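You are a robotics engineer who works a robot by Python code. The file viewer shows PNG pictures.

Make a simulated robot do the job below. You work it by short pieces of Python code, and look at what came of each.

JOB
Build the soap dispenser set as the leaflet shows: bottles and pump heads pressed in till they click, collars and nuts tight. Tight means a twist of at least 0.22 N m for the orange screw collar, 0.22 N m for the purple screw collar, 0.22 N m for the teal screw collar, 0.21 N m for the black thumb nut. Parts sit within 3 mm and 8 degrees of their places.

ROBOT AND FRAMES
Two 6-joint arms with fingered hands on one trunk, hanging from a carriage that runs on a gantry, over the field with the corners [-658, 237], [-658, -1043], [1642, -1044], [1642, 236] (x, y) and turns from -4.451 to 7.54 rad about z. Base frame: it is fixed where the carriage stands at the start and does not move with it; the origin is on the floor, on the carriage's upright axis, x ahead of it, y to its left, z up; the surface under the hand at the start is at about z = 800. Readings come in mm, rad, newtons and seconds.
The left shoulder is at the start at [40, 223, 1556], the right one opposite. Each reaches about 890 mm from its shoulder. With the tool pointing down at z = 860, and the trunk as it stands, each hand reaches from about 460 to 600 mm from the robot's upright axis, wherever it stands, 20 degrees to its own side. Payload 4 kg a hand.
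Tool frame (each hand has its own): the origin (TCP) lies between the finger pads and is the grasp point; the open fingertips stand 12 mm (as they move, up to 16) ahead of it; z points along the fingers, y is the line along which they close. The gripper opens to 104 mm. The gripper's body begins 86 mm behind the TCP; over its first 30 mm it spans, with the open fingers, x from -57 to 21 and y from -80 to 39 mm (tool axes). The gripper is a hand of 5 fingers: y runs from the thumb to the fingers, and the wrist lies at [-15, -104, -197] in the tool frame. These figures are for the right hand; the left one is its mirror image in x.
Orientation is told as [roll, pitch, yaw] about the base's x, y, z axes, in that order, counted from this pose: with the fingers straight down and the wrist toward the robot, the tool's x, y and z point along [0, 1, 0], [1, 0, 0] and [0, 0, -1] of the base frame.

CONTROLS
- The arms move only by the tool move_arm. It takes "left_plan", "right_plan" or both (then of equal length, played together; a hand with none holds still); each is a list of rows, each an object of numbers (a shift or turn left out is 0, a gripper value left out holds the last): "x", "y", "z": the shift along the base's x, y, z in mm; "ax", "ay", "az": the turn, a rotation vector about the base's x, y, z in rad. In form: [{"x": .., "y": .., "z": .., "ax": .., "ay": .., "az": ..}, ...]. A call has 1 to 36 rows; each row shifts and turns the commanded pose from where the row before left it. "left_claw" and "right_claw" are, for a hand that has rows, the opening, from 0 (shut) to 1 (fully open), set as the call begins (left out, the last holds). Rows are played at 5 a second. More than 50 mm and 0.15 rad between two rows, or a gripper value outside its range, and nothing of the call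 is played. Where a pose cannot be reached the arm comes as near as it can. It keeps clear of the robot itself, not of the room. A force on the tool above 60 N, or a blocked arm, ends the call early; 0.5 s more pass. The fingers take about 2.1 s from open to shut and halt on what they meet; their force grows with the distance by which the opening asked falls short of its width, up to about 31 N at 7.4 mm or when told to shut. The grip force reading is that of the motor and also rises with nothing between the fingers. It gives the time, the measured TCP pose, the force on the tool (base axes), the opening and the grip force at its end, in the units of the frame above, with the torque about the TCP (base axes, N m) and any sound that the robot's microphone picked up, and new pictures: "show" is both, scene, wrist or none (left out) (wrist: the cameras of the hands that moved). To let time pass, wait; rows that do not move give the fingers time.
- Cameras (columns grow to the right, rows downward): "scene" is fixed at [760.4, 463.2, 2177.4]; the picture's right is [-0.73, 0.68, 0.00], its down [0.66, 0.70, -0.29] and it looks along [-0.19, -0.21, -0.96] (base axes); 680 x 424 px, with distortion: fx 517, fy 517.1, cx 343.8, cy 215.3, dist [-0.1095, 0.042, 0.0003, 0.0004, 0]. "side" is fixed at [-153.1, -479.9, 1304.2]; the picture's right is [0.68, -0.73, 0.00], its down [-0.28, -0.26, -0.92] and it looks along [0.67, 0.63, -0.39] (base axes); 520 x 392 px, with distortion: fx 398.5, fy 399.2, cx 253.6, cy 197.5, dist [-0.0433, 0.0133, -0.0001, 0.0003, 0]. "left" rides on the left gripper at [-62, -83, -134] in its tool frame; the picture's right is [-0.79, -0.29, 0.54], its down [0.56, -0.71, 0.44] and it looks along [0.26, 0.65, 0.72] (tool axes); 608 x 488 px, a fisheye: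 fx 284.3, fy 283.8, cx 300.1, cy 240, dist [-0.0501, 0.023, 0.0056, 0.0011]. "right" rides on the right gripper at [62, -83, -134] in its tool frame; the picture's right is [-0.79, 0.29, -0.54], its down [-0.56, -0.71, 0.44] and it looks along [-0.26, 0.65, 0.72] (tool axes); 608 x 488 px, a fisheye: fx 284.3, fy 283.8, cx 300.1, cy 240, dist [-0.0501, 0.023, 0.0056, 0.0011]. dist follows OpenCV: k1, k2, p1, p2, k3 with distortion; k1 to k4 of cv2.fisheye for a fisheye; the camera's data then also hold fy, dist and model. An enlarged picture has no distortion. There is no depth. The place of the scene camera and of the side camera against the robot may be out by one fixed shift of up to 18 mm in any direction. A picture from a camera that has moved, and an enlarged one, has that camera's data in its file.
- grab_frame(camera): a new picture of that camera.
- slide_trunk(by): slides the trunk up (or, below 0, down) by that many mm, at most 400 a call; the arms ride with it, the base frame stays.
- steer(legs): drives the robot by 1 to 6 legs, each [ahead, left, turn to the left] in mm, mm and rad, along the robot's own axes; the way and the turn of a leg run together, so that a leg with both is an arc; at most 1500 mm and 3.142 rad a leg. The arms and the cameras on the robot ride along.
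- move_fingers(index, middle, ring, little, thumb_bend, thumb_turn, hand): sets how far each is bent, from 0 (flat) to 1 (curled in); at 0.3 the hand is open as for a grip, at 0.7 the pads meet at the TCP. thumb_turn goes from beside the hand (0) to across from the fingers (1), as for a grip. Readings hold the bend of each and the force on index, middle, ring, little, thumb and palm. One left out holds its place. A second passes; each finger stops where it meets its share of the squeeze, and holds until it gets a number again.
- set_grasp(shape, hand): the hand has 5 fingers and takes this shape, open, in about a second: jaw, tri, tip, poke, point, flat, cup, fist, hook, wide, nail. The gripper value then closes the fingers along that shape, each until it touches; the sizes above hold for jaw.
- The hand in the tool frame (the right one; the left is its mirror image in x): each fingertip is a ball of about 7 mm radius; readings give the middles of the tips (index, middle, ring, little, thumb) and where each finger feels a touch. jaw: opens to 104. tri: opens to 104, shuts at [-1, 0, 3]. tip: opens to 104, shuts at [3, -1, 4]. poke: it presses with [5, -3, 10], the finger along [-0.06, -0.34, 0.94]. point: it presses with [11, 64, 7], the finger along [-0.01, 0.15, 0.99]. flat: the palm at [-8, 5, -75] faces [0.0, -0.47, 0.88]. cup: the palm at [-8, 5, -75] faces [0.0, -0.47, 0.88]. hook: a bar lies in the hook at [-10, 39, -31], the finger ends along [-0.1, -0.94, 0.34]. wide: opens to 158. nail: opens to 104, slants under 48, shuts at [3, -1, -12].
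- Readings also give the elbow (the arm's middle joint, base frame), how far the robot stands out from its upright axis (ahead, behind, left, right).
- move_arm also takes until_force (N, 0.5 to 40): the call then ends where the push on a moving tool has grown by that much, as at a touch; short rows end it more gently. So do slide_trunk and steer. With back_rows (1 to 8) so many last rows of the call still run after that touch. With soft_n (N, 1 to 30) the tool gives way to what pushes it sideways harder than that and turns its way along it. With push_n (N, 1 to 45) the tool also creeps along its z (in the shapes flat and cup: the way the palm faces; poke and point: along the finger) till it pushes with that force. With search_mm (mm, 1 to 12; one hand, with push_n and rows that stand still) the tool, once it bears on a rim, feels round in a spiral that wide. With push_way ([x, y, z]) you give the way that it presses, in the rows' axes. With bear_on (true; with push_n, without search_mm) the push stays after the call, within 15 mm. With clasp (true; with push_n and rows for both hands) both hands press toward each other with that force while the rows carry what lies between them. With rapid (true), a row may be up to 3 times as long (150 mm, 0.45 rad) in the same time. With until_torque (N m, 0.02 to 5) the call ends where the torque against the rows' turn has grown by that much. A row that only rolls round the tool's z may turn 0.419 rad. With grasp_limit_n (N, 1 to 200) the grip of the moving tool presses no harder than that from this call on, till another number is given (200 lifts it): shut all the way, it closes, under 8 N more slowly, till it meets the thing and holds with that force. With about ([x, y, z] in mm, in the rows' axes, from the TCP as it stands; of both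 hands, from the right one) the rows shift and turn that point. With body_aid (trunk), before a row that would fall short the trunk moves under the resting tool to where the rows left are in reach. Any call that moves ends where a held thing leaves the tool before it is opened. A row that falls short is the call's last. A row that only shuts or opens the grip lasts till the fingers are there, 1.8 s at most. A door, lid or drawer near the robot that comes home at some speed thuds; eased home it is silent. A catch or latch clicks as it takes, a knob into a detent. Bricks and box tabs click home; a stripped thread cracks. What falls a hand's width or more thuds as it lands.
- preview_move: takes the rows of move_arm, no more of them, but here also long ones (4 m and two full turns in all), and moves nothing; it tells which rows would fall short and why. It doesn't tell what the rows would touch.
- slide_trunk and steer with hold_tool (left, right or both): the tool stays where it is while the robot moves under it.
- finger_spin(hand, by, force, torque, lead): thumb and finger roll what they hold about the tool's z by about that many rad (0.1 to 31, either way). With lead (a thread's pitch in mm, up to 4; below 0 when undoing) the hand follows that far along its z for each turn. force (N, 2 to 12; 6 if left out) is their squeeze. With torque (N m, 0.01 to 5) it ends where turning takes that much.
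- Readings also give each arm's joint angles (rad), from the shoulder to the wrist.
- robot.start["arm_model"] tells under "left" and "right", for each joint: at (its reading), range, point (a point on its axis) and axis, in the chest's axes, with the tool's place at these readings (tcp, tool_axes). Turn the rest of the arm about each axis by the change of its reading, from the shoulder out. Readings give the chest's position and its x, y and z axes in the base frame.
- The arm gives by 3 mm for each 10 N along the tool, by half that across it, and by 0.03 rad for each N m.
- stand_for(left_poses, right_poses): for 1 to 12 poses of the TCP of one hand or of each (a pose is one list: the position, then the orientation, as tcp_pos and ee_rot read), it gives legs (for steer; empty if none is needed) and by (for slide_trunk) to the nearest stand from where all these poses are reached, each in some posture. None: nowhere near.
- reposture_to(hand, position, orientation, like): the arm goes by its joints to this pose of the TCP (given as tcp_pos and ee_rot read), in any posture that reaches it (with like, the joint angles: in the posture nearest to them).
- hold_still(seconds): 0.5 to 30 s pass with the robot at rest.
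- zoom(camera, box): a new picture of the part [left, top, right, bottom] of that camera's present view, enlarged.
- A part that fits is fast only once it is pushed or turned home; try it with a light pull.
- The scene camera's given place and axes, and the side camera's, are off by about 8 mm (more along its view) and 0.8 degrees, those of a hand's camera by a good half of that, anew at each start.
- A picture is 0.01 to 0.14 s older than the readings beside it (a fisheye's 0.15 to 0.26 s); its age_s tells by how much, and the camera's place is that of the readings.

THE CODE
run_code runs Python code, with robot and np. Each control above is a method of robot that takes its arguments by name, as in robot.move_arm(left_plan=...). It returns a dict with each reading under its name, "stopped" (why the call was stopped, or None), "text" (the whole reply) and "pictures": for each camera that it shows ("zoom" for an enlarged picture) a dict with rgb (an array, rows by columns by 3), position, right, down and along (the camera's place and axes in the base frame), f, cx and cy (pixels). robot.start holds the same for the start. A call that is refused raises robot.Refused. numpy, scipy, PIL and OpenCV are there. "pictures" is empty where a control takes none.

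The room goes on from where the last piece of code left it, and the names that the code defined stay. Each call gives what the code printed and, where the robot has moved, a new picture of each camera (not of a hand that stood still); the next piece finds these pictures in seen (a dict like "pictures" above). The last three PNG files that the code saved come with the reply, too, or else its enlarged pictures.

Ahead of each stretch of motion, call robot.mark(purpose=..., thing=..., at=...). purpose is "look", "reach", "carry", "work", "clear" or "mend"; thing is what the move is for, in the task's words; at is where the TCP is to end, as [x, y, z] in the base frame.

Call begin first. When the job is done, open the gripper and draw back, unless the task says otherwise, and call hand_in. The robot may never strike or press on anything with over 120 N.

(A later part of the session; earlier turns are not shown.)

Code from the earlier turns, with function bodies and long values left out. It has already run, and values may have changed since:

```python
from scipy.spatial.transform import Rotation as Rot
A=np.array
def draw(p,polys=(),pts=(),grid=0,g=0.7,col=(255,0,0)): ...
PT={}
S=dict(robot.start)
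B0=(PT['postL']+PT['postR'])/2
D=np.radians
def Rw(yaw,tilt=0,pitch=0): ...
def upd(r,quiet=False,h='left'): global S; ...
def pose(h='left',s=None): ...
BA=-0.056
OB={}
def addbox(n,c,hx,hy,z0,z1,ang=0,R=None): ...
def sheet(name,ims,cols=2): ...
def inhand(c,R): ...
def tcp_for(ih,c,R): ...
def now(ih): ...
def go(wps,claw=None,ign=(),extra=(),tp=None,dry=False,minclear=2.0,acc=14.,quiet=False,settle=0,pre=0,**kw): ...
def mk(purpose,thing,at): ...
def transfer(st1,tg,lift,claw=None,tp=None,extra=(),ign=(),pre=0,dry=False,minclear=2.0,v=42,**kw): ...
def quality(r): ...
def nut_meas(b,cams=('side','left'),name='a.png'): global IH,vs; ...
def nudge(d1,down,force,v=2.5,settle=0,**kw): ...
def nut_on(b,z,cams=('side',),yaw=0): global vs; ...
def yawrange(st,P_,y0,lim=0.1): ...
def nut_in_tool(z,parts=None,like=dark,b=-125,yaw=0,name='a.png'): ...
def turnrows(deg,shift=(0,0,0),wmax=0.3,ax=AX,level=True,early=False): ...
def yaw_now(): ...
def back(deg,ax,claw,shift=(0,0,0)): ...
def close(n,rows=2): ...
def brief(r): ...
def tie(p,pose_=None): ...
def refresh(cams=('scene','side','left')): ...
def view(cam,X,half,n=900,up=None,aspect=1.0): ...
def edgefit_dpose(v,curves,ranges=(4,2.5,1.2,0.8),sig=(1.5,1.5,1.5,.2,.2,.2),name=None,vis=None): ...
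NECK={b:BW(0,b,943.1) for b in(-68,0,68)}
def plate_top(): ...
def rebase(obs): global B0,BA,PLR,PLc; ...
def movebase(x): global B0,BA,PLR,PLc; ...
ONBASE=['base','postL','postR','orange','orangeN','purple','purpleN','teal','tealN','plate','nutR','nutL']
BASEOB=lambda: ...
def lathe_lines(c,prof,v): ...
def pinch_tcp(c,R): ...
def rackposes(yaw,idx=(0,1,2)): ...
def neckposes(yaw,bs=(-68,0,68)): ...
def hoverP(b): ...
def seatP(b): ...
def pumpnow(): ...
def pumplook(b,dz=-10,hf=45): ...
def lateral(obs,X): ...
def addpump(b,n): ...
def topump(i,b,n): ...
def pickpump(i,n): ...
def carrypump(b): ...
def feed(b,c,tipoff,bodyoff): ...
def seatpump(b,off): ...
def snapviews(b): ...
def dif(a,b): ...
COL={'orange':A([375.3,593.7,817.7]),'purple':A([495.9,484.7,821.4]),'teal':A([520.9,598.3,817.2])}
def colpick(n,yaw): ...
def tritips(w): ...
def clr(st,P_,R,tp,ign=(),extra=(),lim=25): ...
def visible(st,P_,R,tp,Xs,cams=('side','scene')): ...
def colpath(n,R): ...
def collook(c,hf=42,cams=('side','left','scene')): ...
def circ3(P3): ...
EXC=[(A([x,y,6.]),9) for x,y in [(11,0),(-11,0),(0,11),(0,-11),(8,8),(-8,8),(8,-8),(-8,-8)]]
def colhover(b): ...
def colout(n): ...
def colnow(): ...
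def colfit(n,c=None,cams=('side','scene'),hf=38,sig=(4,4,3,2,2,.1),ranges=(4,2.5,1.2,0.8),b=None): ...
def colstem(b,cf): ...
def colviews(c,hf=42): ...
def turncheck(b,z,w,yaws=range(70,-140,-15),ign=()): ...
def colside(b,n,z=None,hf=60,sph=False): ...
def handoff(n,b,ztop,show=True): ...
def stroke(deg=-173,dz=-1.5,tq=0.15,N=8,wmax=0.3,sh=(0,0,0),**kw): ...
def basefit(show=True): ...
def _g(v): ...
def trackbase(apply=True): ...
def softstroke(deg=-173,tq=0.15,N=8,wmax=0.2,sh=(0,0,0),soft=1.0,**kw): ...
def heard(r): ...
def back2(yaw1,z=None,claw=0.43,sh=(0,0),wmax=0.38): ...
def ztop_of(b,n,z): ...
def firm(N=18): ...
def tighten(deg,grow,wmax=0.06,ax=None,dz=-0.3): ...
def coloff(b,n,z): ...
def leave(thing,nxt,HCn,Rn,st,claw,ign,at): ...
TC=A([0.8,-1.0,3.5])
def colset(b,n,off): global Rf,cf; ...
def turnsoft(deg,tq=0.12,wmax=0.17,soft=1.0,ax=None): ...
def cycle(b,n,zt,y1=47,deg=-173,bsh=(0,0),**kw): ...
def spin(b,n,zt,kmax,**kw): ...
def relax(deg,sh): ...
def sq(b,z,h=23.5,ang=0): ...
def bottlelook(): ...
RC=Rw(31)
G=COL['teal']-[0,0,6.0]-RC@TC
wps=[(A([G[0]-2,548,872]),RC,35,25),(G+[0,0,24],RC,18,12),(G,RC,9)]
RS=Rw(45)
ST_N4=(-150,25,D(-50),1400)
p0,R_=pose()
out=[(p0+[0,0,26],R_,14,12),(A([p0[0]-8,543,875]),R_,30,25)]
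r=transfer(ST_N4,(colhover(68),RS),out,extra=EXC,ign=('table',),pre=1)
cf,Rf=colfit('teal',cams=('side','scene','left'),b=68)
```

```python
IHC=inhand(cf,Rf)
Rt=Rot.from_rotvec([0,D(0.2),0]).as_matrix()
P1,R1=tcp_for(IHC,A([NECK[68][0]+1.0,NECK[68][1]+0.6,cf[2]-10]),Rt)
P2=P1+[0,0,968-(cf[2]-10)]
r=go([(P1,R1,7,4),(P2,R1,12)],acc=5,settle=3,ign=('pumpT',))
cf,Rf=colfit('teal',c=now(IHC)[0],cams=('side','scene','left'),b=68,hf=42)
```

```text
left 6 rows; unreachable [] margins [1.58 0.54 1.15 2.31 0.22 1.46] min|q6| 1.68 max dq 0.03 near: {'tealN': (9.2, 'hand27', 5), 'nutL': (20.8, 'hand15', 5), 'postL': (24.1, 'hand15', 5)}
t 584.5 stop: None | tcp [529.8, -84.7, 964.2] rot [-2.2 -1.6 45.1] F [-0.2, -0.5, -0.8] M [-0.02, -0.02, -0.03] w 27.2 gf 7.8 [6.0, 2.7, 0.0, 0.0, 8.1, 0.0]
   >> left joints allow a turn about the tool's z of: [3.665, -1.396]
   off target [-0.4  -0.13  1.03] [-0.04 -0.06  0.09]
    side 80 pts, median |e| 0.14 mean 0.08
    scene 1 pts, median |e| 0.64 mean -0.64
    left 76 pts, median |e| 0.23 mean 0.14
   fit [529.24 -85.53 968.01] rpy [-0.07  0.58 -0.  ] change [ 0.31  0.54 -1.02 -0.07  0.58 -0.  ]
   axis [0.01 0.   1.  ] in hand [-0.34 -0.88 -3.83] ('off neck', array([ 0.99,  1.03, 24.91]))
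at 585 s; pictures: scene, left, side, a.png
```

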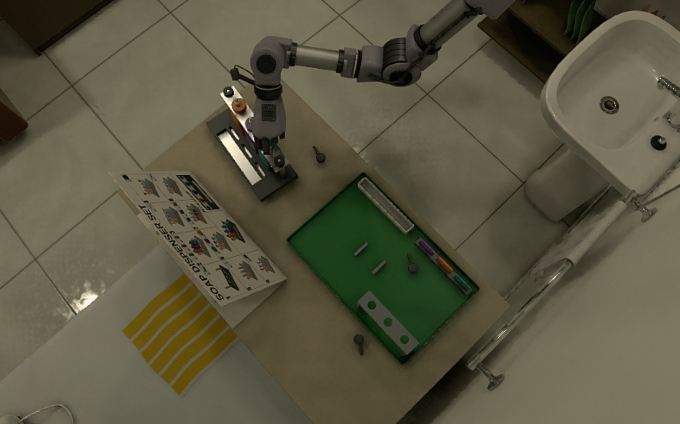

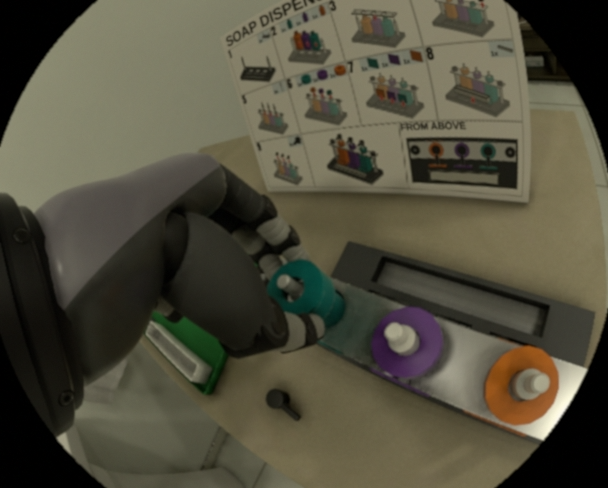

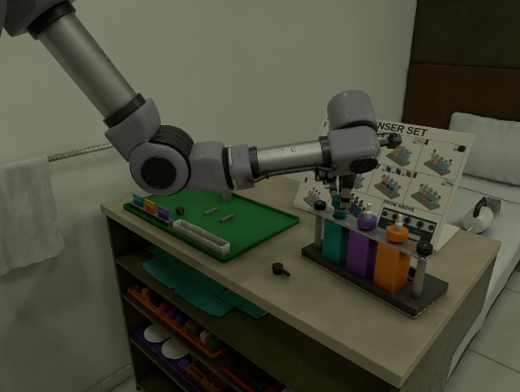

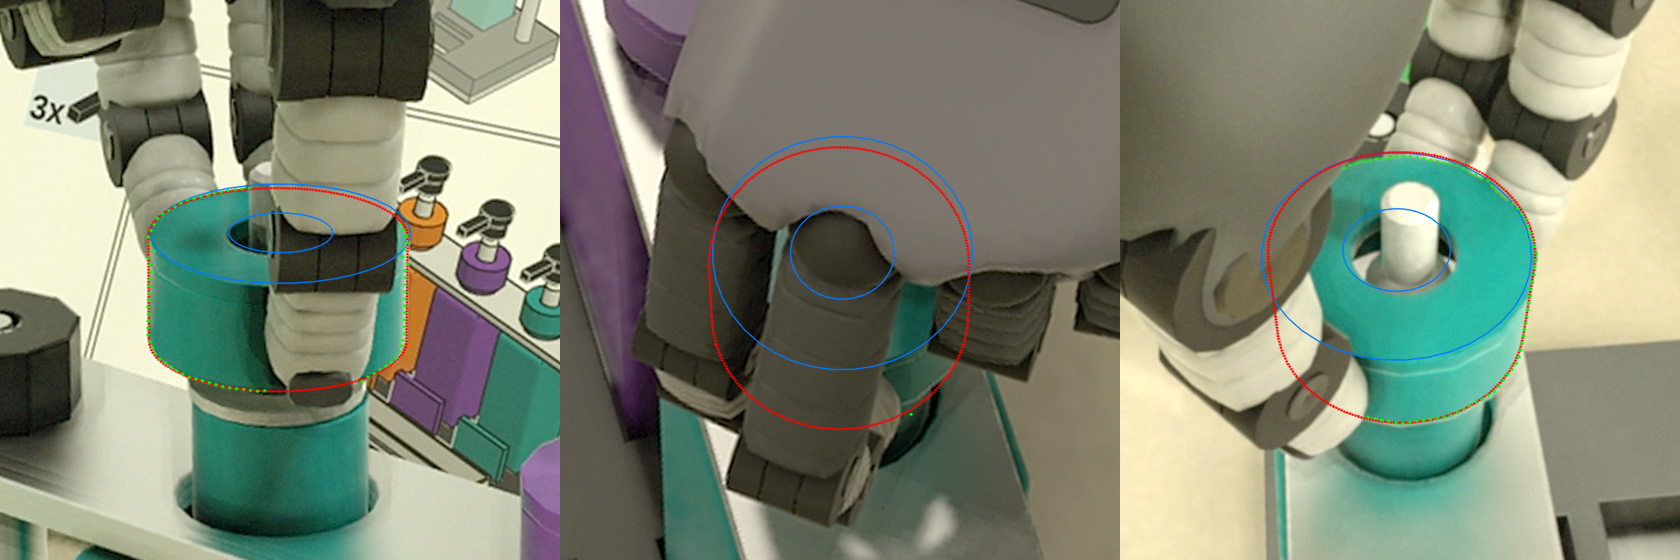

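```python
IHC=inhand(cf,Rf)
colset(68,'teal',(3,6.5))
```

```text
[0.97 0.05]
t 587.2 yaw 45.1 z 953.0 toolF [ 0.82 -0.26 -0.74] Mz -0.01 w 28.2 [6.7, 2.5, 0.0, 0.0, 8.8, 0.1] | stopped in row 11 (left hand): the force on the tool changed by as muc ['heard: pop']
[531.2, -85.1, 953.0] [-0.8, 0.4, 0.7]
    side 77 pts, median |e| 0.09 mean 0.07
    left 68 pts, median |e| 0.15 mean 0.15
   fit [530.73 -85.36 955.85] rpy [-0.82  0.45 -0.  ] change [ 0.03  0.45 -0.96 -0.82  0.45  0.  ]
   axis [0.01 0.01 1.  ] in hand [ 0.03 -0.44 -2.87] ('off neck', array([ 2.48,  1.21, 12.75]))
at 587 s; pictures: scene, left, side, a.png
```

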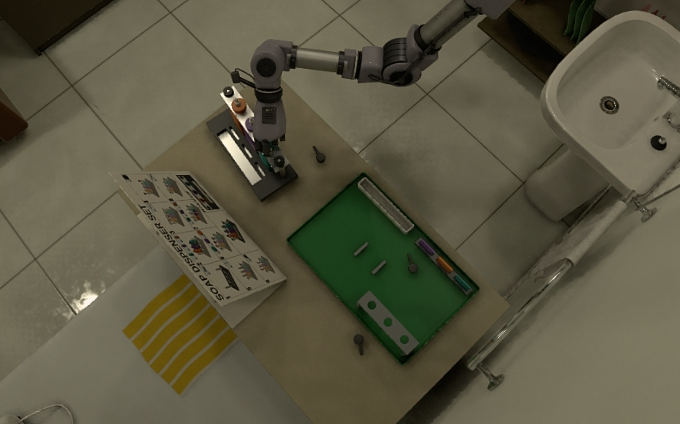

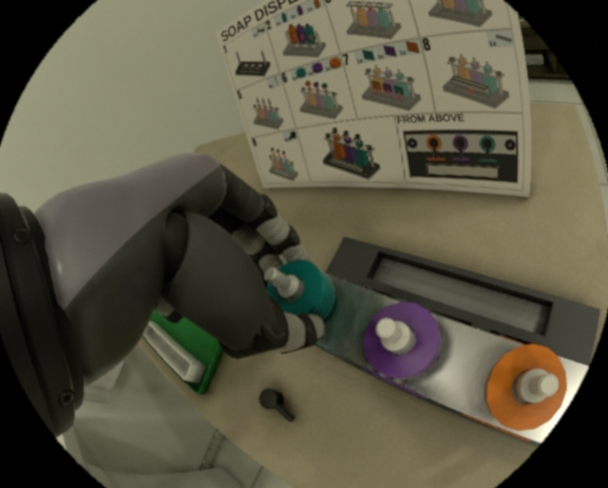

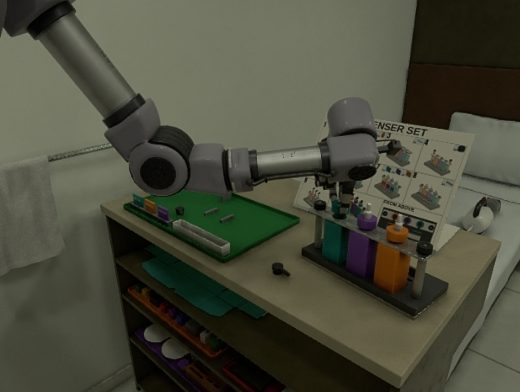

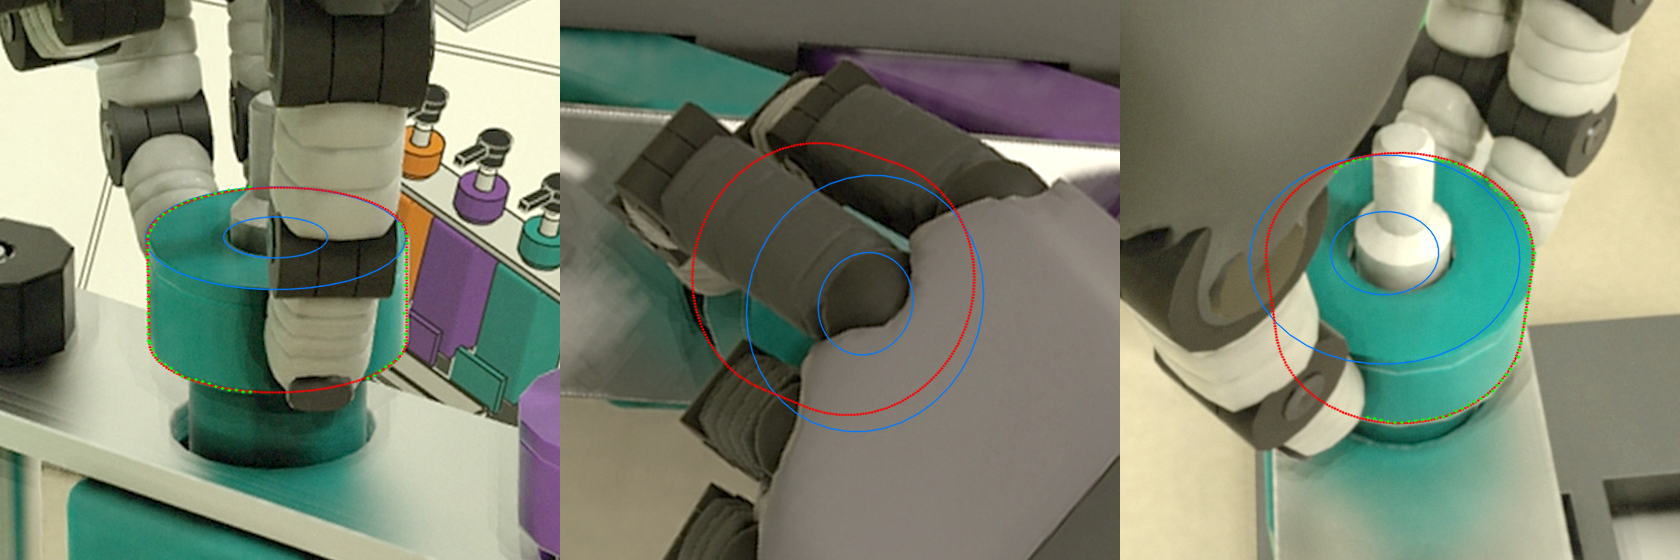

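```python
mk('work','teal screw collar',pose()[0]-[0,0,8])
for z in (953,944): turncheck(68,z,44,yaws=range(60,-140,-10),ign=('tealN','pumpT'))
r=turnsoft(-172,ax=A([-0.1,-0.9,0]),wmax=0.2)
refresh(); trackbase()
tot=45-yaw_now(); zt=957.2-3*tot/360
if not r['stopped'] and np.linalg.norm(r['left_force'])<3:
    r,zt=spin(68,'teal',zt,1,y1=60,deg=-187); tot+=60-yaw_now()
zt2=ztop_of(68,'teal',zt); print(tot)
```

```text
953 44 {'postL': (12.3, 'hand15', 60), 'nutL': (8.4, 'hand15', 60), 'colPn': (11.2, 'hand11', -80), 'pumpP': (6.4, 'hand17', -110)}
944 44 {'postL': (10.1, 'hand15', 60), 'plate': (7.1, 'hand15', 60), 'nutL': (5.3, 'hand15', 60), 'teal': (13.8, 'hand15', 20), 'colPn': (6.2, 'hand12', -80), 'purpleN': (13.3, 'hand12', -80), 'pumpP': (0.6, 'hand17', -110)}
t 591.1 yaw -127.0 z 953.0 toolF [0.54 0.2  0.81] Mz 0.04 w 26.5 [6.4, 2.4, 0.0, 0.1, 8.1, 0.0] |  []
     [529.5, -86.1, 953.0] [   0.1   -1.5 -127. ] [0.3, -0.5, -0.8] [0.03, -0.02, 0.04] [[-6.6, 21.0, 4.2], [9.7, 20.3, 4.0], [1.1, -24.4, 2.4]]
   base corners off [('side', 'bc1'), ('scene', 'bc2'), ('side', 'bc3'), ('scene', 'bc3'), ('side', 'bc4')] [[0.0, -0.0], [0.1, 0.1], [0.1, 0.1], [0.1, 0.2], [0.1, 0.2]]
t 594.8 yaw 60.2 z 951.5 toolF [-0.54 -0.15  0.11] Mz -0.01 w 43.2 [0.1, 0.0, 0.0, 0.1, 0.0, 0.0] |  []
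     [531.6, -84.5, 951.5] [-0.7  0.4 60.2]
   collar top 955.5 off [ 0.12 -0.04]
   collar in hand [ 1.67 -3.03 -3.98] -> shift hand by [-1.64 -1.02]
   closed 595.6 [0.8, 0.3, 0.0] [0.0, 1.2, 0.0, 0.1, 1.3, 0.1] []
t 599.8 yaw -127.0 z 951.2 toolF [-1.01 -0.86 -0.62] Mz 0.04 w 31.2 [2.5, 3.0, 0.1, 0.1, 5.4, 0.0] |  []
     [528.1, -85.3, 951.2] [   1.1    0.3 -127. ] [-0.3, 1.3, 0.6] [-0.01, 0.01, 0.04] [[-7.3, 19.9, 3.8], [10.2, 21.7, 3.7], [-0.7, -25.9, 3.1]]
   base corners off [('side', 'bc1'), ('scene', 'bc2'), ('side', 'bc3'), ('scene', 'bc3'), ('side', 'bc4')] [[0.3, -0.4], [0.1, -0.9], [0.1, 0.1], [0.1, 0.2], [-0.2, 0.0]]
residuals [ 0.03 -0.   -0.02  0.07 -0.06 -0.05 -0.08 -0.22 -0.14 -0.09]
base moved by [0.44 0.19 0.  ] -0.1709589080685156
now [ 520.24 -153.84  919.14] -7.3159776275068955 since the start [14.62  1.73  0.  ] -4.0685282277264605
   collar top 954.7 off [ 0.29 -0.52]
359.04948636100704
at 600 s; pictures: scene, left, side, a.png
```

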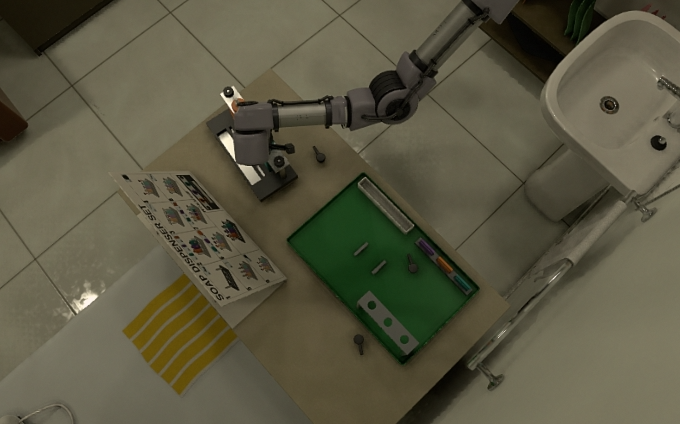

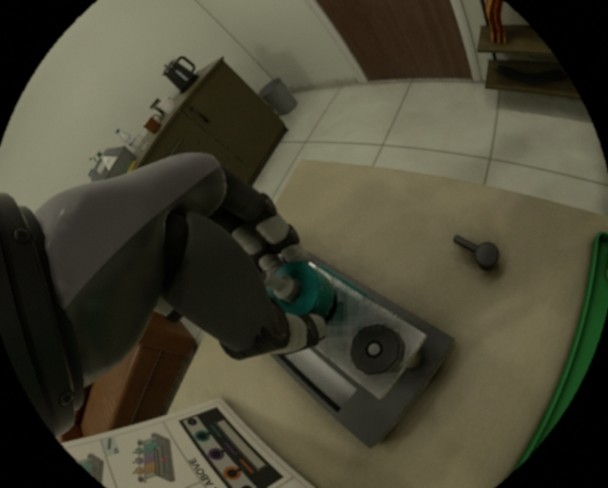

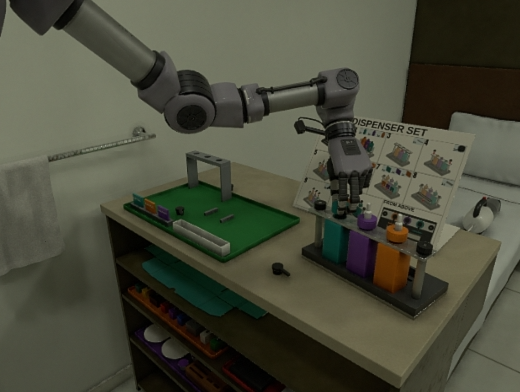

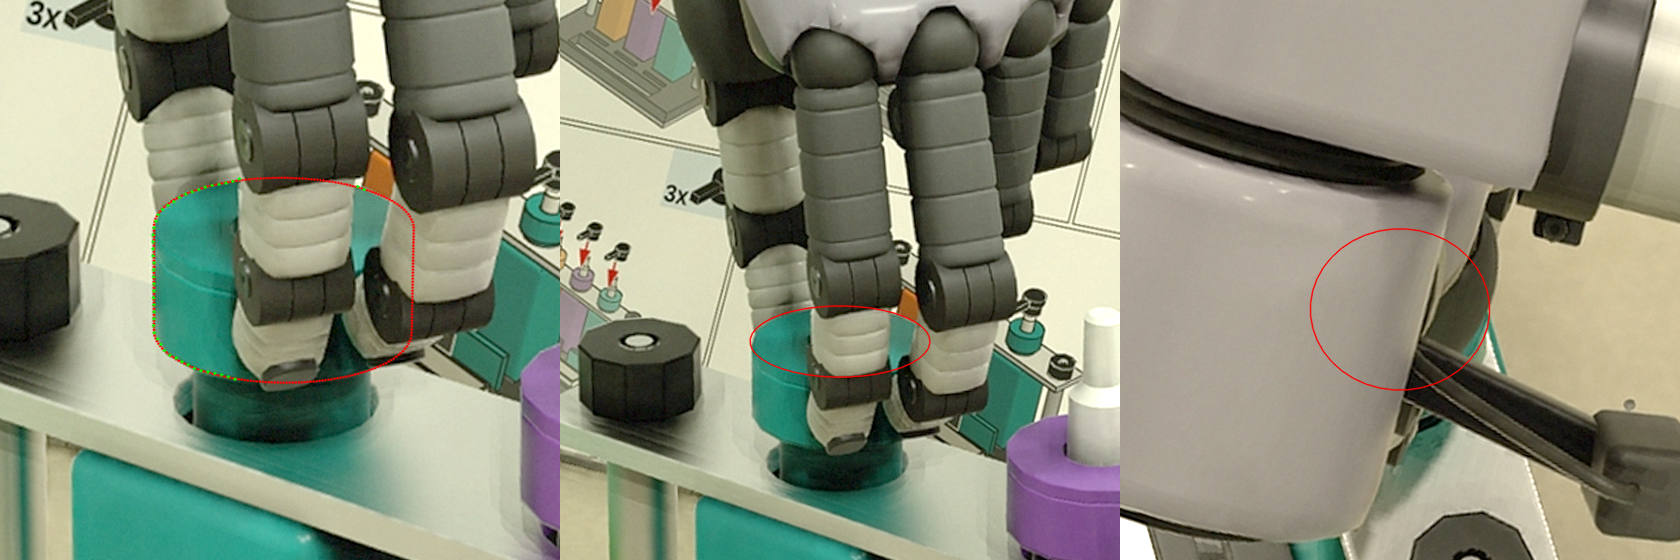

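```python
zt=954.0
for k in range(4):
    B1=B0.copy(); r,zt=spin(68,'teal',zt,1,y1=60,deg=-185); tot+=60-yaw_now(); print('  total',tot)
    if r['stopped'] or np.linalg.norm(r['left_force'])>3 or np.linalg.norm(B0-B1)>1.2: break
e=coloff(68,'teal',zt)
```

```text
t 603.4 yaw 60.1 z 952.2 toolF [-0.15  0.55 -0.3 ] Mz 0.01 w 43.0 [0.0, 0.0, 0.0, 0.0, 0.1, 0.1] |  []
     [530.7, -84.8, 952.2] [ 0.   0.  60.1]
   collar top 954.8 off [ 0.23 -0.6 ]
   collar in hand [-1.21 -1.84 -2.61] -> shift hand by [ 1.48 -1.47]
   closed 604.7 [-0.4, -0.1, 0.4] [2.9, 3.7, 0.0, 0.0, 6.8, 0.0] []
t 608.8 yaw -124.8 z 950.9 toolF [-0.24 -0.69 -0.  ] Mz 0.01 w 30.5 [2.3, 3.7, 0.1, 0.0, 6.3, 0.0] |  []
     [529.3, -86.3, 950.9] [   1.7    0.2 -124.8] [0.2, 0.7, 0.0] [-0.01, 0.0, 0.01] [[-6.5, 21.4, 4.4], [10.0, 20.9, 4.0], [-0.8, -24.6, 3.2]]
   base corners off [('side', 'bc1'), ('scene', 'bc2'), ('side', 'bc3'), ('scene', 'bc3'), ('side', 'bc4')] [[0.0, -0.0], [0.1, -0.1], [-0.1, -0.1], [0.1, 0.3], [0.2, 0.0]]
  total 543.8396941405003
t 612.3 yaw 59.8 z 950.8 toolF [-0.37 -0.24  0.2 ] Mz 0.01 w 44.5 [0.0, 0.0, 0.0, 0.0, 0.0, 0.1] |  []
     [531.5, -84.2, 950.8] [-0.3  0.2 59.8]
   collar top 952.5 off [0.11 0.02]
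   collar in hand [-0.99 -2.05 -1.71] -> shift hand by [ 1.16 -1.54]
   closed 613.6 [0.1, -0.5, 0.7] [2.7, 3.1, 0.1, 0.1, 6.2, 0.0] []
t 617.6 yaw -125.1 z 950.6 toolF [-1.25 -2.66 -0.33] Mz 0.05 w 33.2 [1.8, 3.0, 0.0, 0.1, 7.1, 0.0] |  []
     [527.5, -83.9, 950.6] [   1.3   -0.1 -125.1] [0.5, 2.9, 0.3] [-0.01, 0.0, 0.05] [[-7.3, 21.1, 2.9], [9.8, 22.7, 3.7], [-1.8, -23.2, 3.9]]
   base corners off [('side', 'bc1'), ('scene', 'bc2'), ('side', 'bc3'), ('scene', 'bc3'), ('side', 'bc4')] [[0.2, -0.1], [0.1, -0.2], [0.1, -0.1], [-0.0, 0.2], [0.2, 0.0]]
  total 728.916380817559
t 621.1 yaw 60.2 z 948.7 toolF [-0.63 -0.1  -0.1 ] Mz -0.02 w 43.6 [0.0, 0.0, 0.0, 0.0, 0.0, 0.1] |  []
     [529.8, -84.2, 948.7] [-0.1  0.7 60.2]
   collar top 951.1 off [ 0.13 -0.06]
   collar in hand [-0.88 -2.06 -2.41] -> shift hand by [ 1.09 -1.46]
   closed 622.4 [-0.3, 0.2, 0.4] [3.8, 3.6, 0.0, 0.0, 7.0, 0.0] []
t 626.4 yaw -124.7 z 948.8 toolF [ 0.24 -0.89 -0.18] Mz 0.05 w 29.0 [3.2, 3.8, 0.0, 0.0, 7.7, 0.1] |  []
     [527.6, -85.7, 948.8] [   1.9    0.5 -124.7] [0.7, 0.6, 0.2] [0.04, 0.02, 0.05] [[-7.3, 20.7, 3.6], [10.3, 21.1, 5.0], [0.0, -24.2, 3.3]]
   base corners off [('side', 'bc1'), ('scene', 'bc2'), ('side', 'bc3'), ('scene', 'bc3'), ('side', 'bc4')] [[0.3, -0.1], [0.3, -0.2], [0.1, -0.1], [-0.0, 0.2], [0.2, 0.0]]
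  total 913.6492928175392
t 630.1 yaw 60.1 z 947.0 toolF [-0.16  0.32  0.6 ] Mz -0.01 w 43.4 [0.0, 0.1, 0.1, 0.0, 0.0, 0.0] |  ['heard: snap']
     [530.4, -84.6, 947.0] [-0.3  0.  60.1]
   collar top 949.7 off [ 0.13 -0.24]
   collar in hand [-0.04 -2.37 -2.74] -> shift hand by [ 0.18 -1.34]
   closed 631.4 [-1.3, 0.3, -0.4] [3.2, 3.6, 0.0, 0.0, 7.0, 0.0] ['heard: pop']
t 635.5 yaw -125.1 z 945.7 toolF [-0.67 -1.48 -0.01] Mz 0.07 w 28.6 [3.0, 4.0, 0.1, 0.0, 7.9, 0.0] |  []
     [528.0, -84.8, 945.7] [   1.7    0.2 -125.1] [0.3, 1.6, 0.0] [0.04, 0.01, 0.07] [[-6.8, 21.7, 4.0], [10.1, 21.1, 4.6], [0.0, -25.6, 2.5]]
   base corners off [('side', 'bc1'), ('scene', 'bc2'), ('side', 'bc3'), ('scene', 'bc3'), ('side', 'bc4')] [[0.3, -0.1], [0.1, -0.2], [0.1, -0.1], [-0.0, 0.2], [0.2, 0.0]]
  total 1098.7259794945978
    side 48 pts, median |e| 0.08 mean 0.05
   fit [530.31 -86.5  948.2 ] rpy [-0.01  0.01  0.  ] change [ 1.41 -0.11 -0.   -0.01  0.01  0.  ]
   off [ 1.41 -0.1  -0.  ]
at 636 s; pictures: scene, left, side, a.png
```

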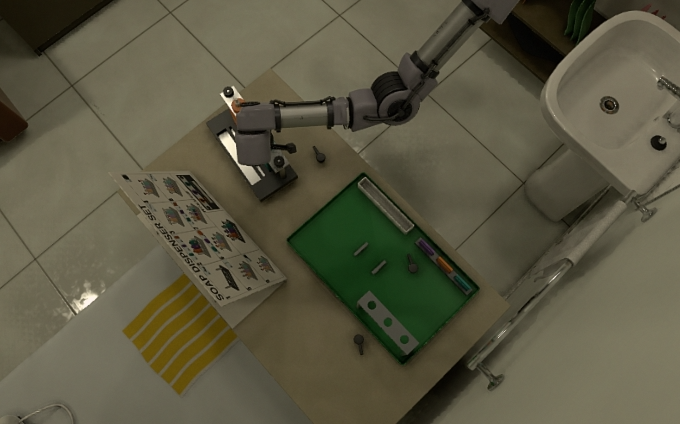

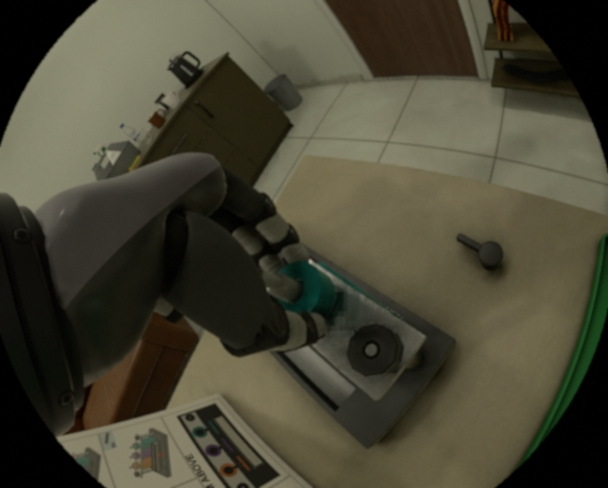

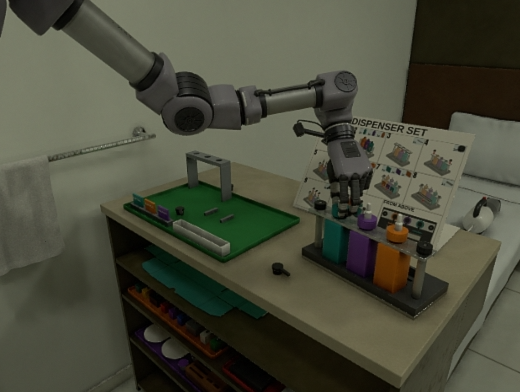

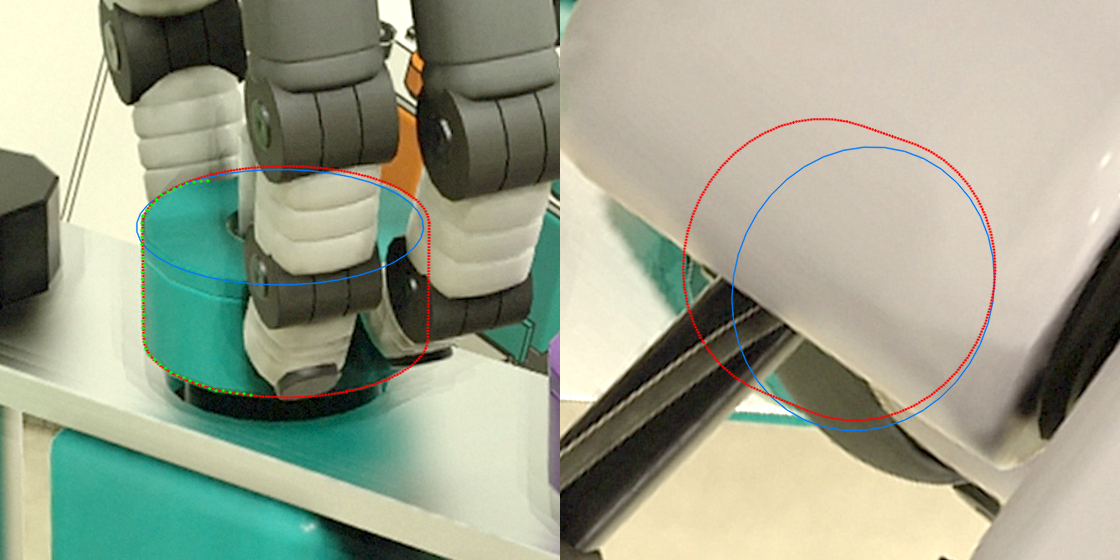

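```python
back2(-35,z=944.5,claw=0.42,sh=(0.3,0.3))
e=coloff(68,'teal',948.2); trackbase(); ih=handoff('teal',68,948.2,show=False)
```

```text
t 638.6 yaw -34.9 z 946.8 toolF [-0.29  0.81  0.  ] Mz 0.01 w 42.5 [0.0, 0.1, 0.0, 0.1, 0.0, 0.0] |  []
     [532.4, -85.9, 946.8] [ -0.1  -0.1 -34.9]
    side 99 pts, median |e| 0.14 mean 0.11
    scene 19 pts, median |e| 0.27 mean 0.27
   fit [528.97 -86.62 948.21] rpy [-0.97  0.99 -0.01] change [-0.06 -0.36  0.01 -0.97  0.99  0.  ]
   off [ 0.07 -0.23  0.01]
   base corners off [('side', 'bc1'), ('scene', 'bc2'), ('side', 'bc3'), ('scene', 'bc3'), ('side', 'bc4')] [[0.2, -0.1], [0.1, -0.4], [0.1, -0.1], [-0.0, 0.2], [0.2, 0.0]]
residuals [ 0.03  0.03 -0.07  0.07  0.02  0.01 -0.11 -0.22 -0.18 -0.1 ]
base moved by [ 0.22 -0.03  0.  ] -0.026592526537801708
now [ 520.46 -153.87  919.14] -7.342570154044696 since the start [14.84  1.7   0.  ] -4.095120754264262
   collar in hand [-0.17 -2.16 -1.4 ] -> shift hand by [-1.26 -0.3 ]
at 639 s; pictures: scene, left, side, a.png
```

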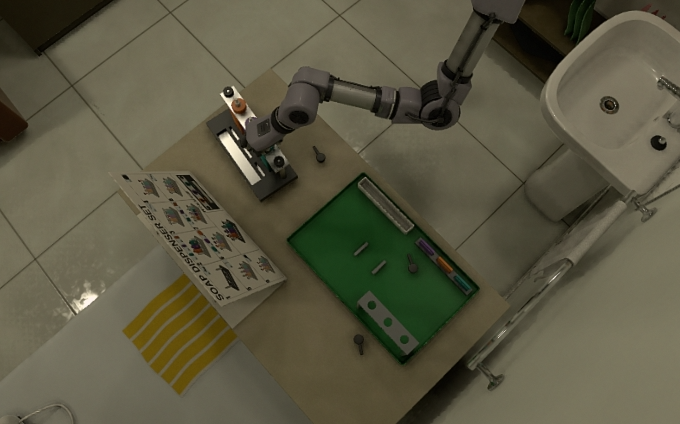

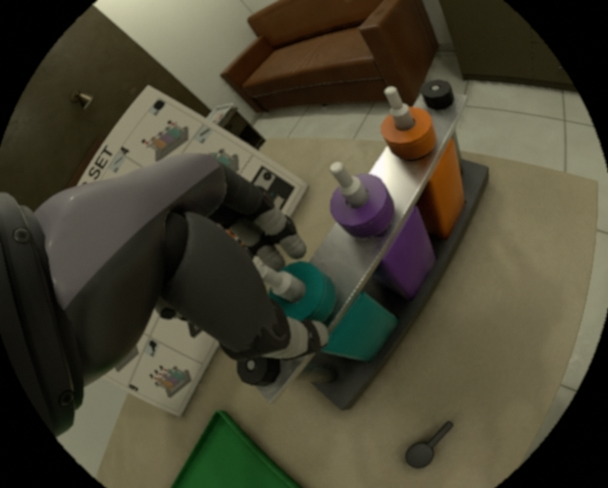

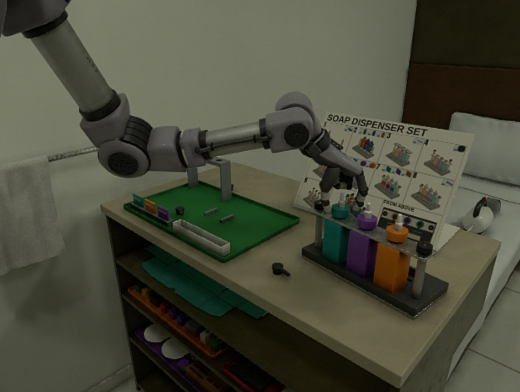

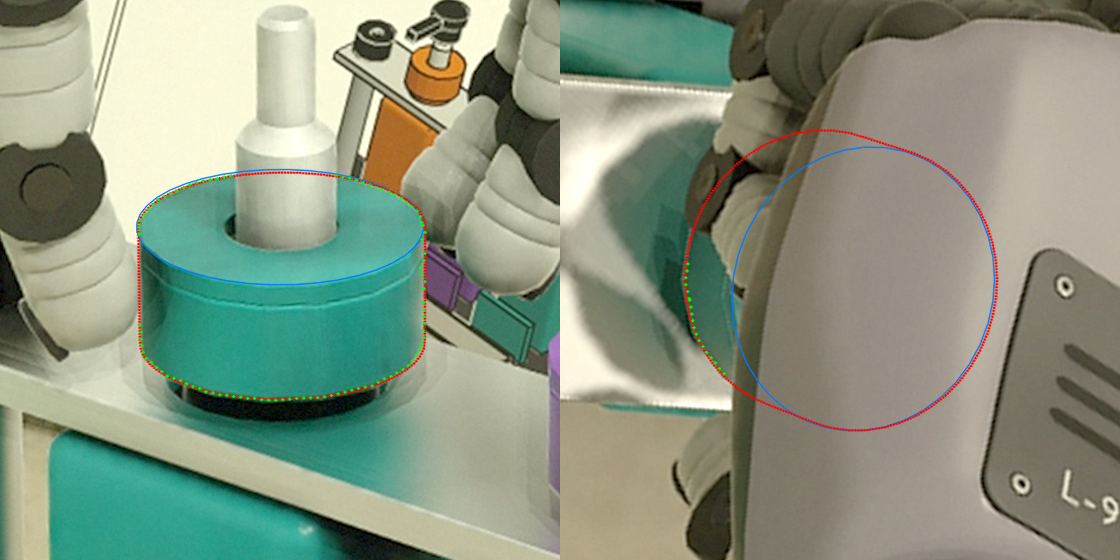

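```python
r=upd(robot.move_arm(left_plan=[dict(x=-0.5,y=0.35,z=-1.8),{},{}],left_claw=0.0,grasp_limit_n=18),quiet=True); brief(r); print(r['left_force'],A(S['left_fingertips'])[[0,1,4]].tolist())
r=tighten(-62,0.26,ax=A([0.0,-1.4,0]))
r=upd(robot.hold_still(seconds=0.5),quiet=True); brief(r); print(r['left_moment'],r['left_force'])
e=coloff(68,'teal',948.1); trackbase()
```

```text
t 639.6 yaw -35.0 z 942.2 toolF [-0.83 -0.15 -1.3 ] Mz -0.02 w 29.9 [5.3, 5.4, 0.0, 0.1, 11.0, 0.1] |  ['heard: snap']
[-0.6, -0.6, 1.3] [[-6.6, 22.2, 3.4], [10.5, 21.6, 4.7], [-0.5, -23.7, 2.6]]
t 642.2 yaw -55.4 z 943.8 toolF [0.22 0.03 0.3 ] Mz 0.25 w 27.9 [7.7, 10.4, 0.1, 0.0, 19.9, 0.0] | stopped in row 8 (left hand): the torque grew by the amount asked; the ['heard: pop']
     [529.3, -87.2, 943.8] [0.2, 0.1, -0.3] [0.02, -0.01, 0.25] [[-6.6, 22.2, 3.4], [10.2, 20.5, 3.8], [-0.6, -22.8, 2.5]]
t 642.7 yaw -55.4 z 943.7 toolF [-0.19 -0.25 -0.3 ] Mz 0.26 w 27.9 [7.6, 10.6, 0.0, 0.1, 19.8, 0.0] |  []
[0.05, 0.03, 0.26] [-0.3, 0.1, 0.3]
    side 76 pts, median |e| 0.13 mean 0.10
    scene 26 pts, median |e| 0.13 mean 0.05
   fit [529.86 -86.87 948.53] rpy [-0.02  1.63 -0.  ] change [ 0.49 -0.45  0.43 -0.02  1.63 -0.  ]
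   off [ 0.72 -0.45  0.43]
   base corners off [('side', 'bc1'), ('scene', 'bc2'), ('side', 'bc3'), ('scene', 'bc3'), ('side', 'bc4')] [[0.3, -0.4], [0.1, -0.8], [0.1, 0.1], [0.1, 0.2], [-0.0, 0.0]]
residuals [ 0.01  0.07 -0.02  0.05 -0.03 -0.06 -0.11 -0.24 -0.19 -0.08]
base moved by [0.39 0.13 0.  ] -0.14233687565746653
now [ 520.85 -153.73  919.14] -7.484907029702163 since the start [15.23  1.84  0.  ] -4.237457629921728
at 643 s; pictures: scene, left, side, a.png
```

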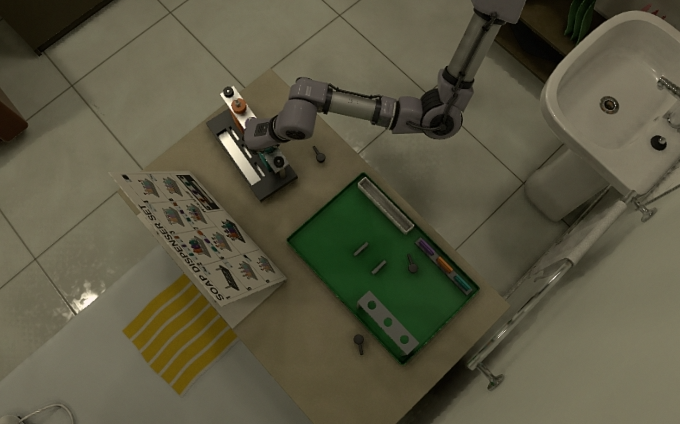

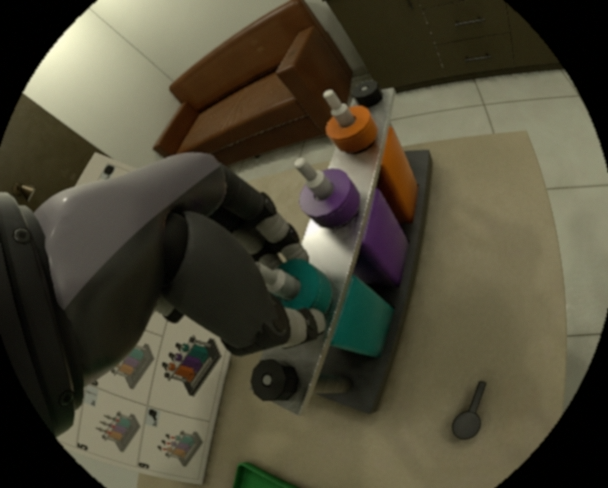

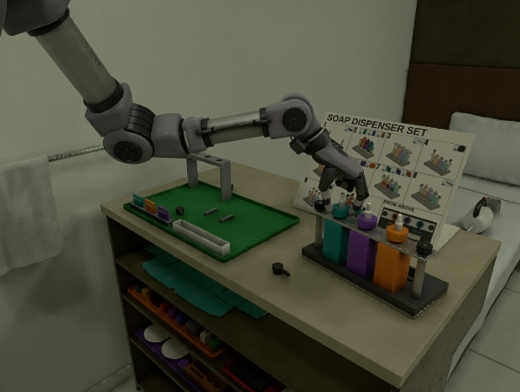

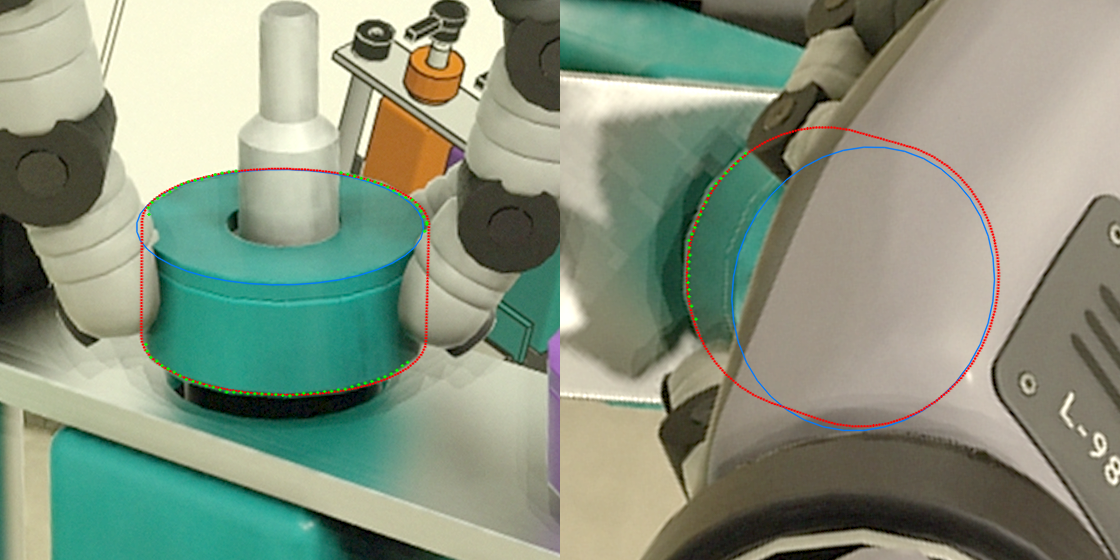

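```python
rows=turnrows(-3.2,shift=(0,0,-1.2),wmax=0.025,ax=A([0.3,-1.4,0]))
r=upd(robot.move_arm(left_plan=rows+[{}]*2,until_torque=0.10),quiet=True); brief(r); print(r['left_moment'],r['left_force'])
r=upd(robot.hold_still(seconds=0.5),quiet=True); brief(r); print(r['left_moment'],r['left_force'])
e=coloff(68,'teal',948.1); trackbase()
```

```text
t 644.8 yaw -58.3 z 943.3 toolF [-2.65 -1.04 -3.3 ] Mz 0.39 w 27.7 [7.5, 10.9, 0.0, 0.0, 22.5, 0.1] |  ['heard: snap']
[-0.02, -0.02, 0.39] [-2.8, -0.5, 3.3]
t 645.3 yaw -58.3 z 943.3 toolF [-1.93 -2.01 -3.2 ] Mz 0.36 w 27.7 [7.5, 10.9, 0.0, 0.1, 22.6, 0.0] |  []
[0.0, 0.03, 0.36] [-2.7, 0.7, 3.2]
    side 76 pts, median |e| 0.12 mean 0.07
    scene 25 pts, median |e| 0.11 mean 0.06
   fit [529.83 -86.76 948.15] rpy [-0.01  1.54 -0.  ] change [-0.09 -0.45  0.05 -0.01  1.54 -0.  ]
   off [ 0.13 -0.45  0.05]
   base corners off [('side', 'bc1'), ('scene', 'bc2'), ('side', 'bc3'), ('scene', 'bc3'), ('side', 'bc4')] [[0.0, -0.0], [0.1, -0.1], [0.1, 0.1], [0.1, 0.2], [0.1, 0.2]]
at 645 s; pictures: scene, side, a.png
```

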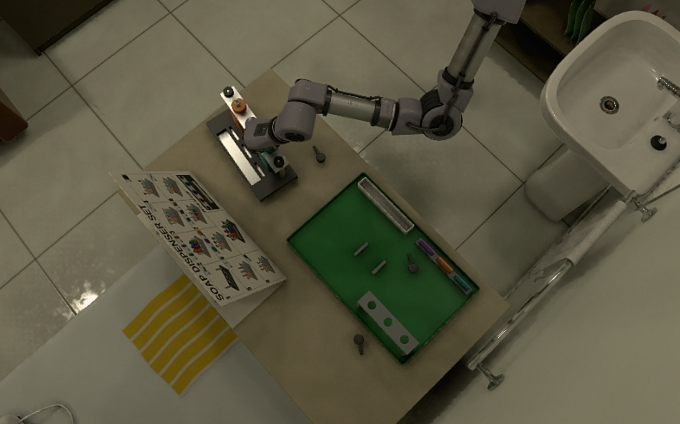

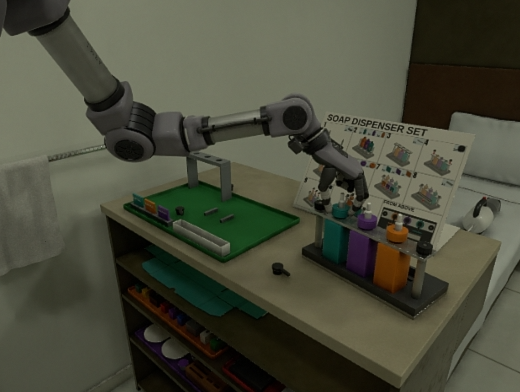

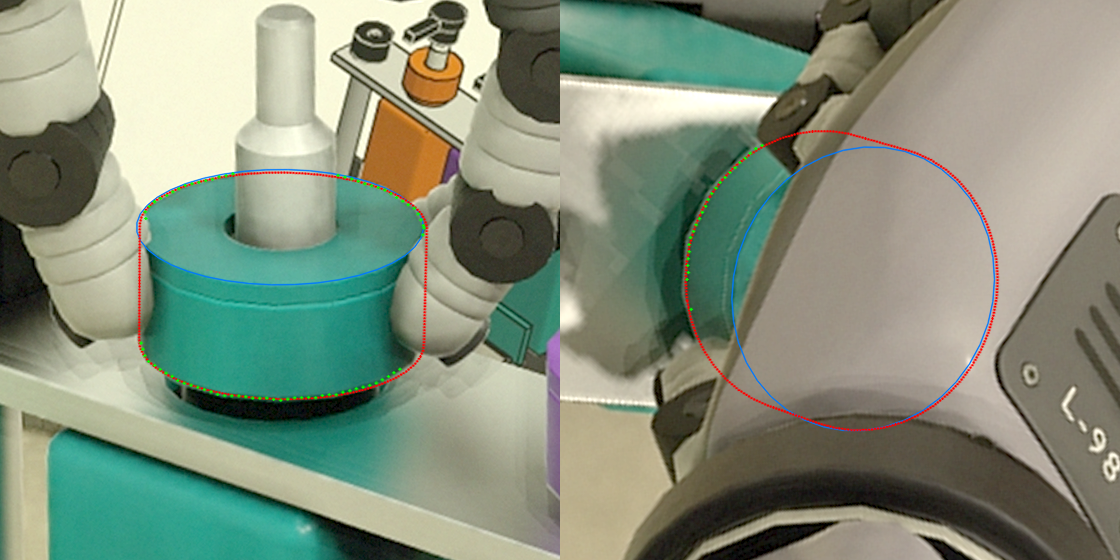

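```python
mk('clear','teal screw collar',[pose()[0][0],pose()[0][1],1005])
r=upd(robot.move_arm(left_plan=[{}],left_claw=0.47),quiet=True); brief(r)
addbox('colTn',NECK[68],18,18,931,948.2,BA); ONBASE.append('colTn')
refresh(); trackbase(); bottlelook()
ims=[]
for k in ('tP','tO','tT'):
    c=(PT[k+'+']+PT[k+'-'])/2
    for cam in ('side','scene'):
        v=view(cam,c-[0,0,15],42,520); ims.append(draw(v,[[PT[k+'+'],PT[k+'-']]],grid=0))
sheet('b.png',ims[0::2]+ims[1::2],3)
```

```text
t 647.3 yaw -58.3 z 943.4 toolF [-0.26 -0.16 -0.4 ] Mz -0.02 w 49.0 [0.1, 0.1, 0.0, 0.1, 0.0, 0.0] |  ['heard: pop']
   base corners off [('side', 'bc1'), ('scene', 'bc2'), ('side', 'bc3'), ('scene', 'bc3'), ('side', 'bc4')] [[0.0, -0.0], [0.1, -0.1], [0.1, 0.1], [0.1, 0.2], [0.1, 0.2]]
at 647 s; pictures: scene, left, side, a.png, b.png
```

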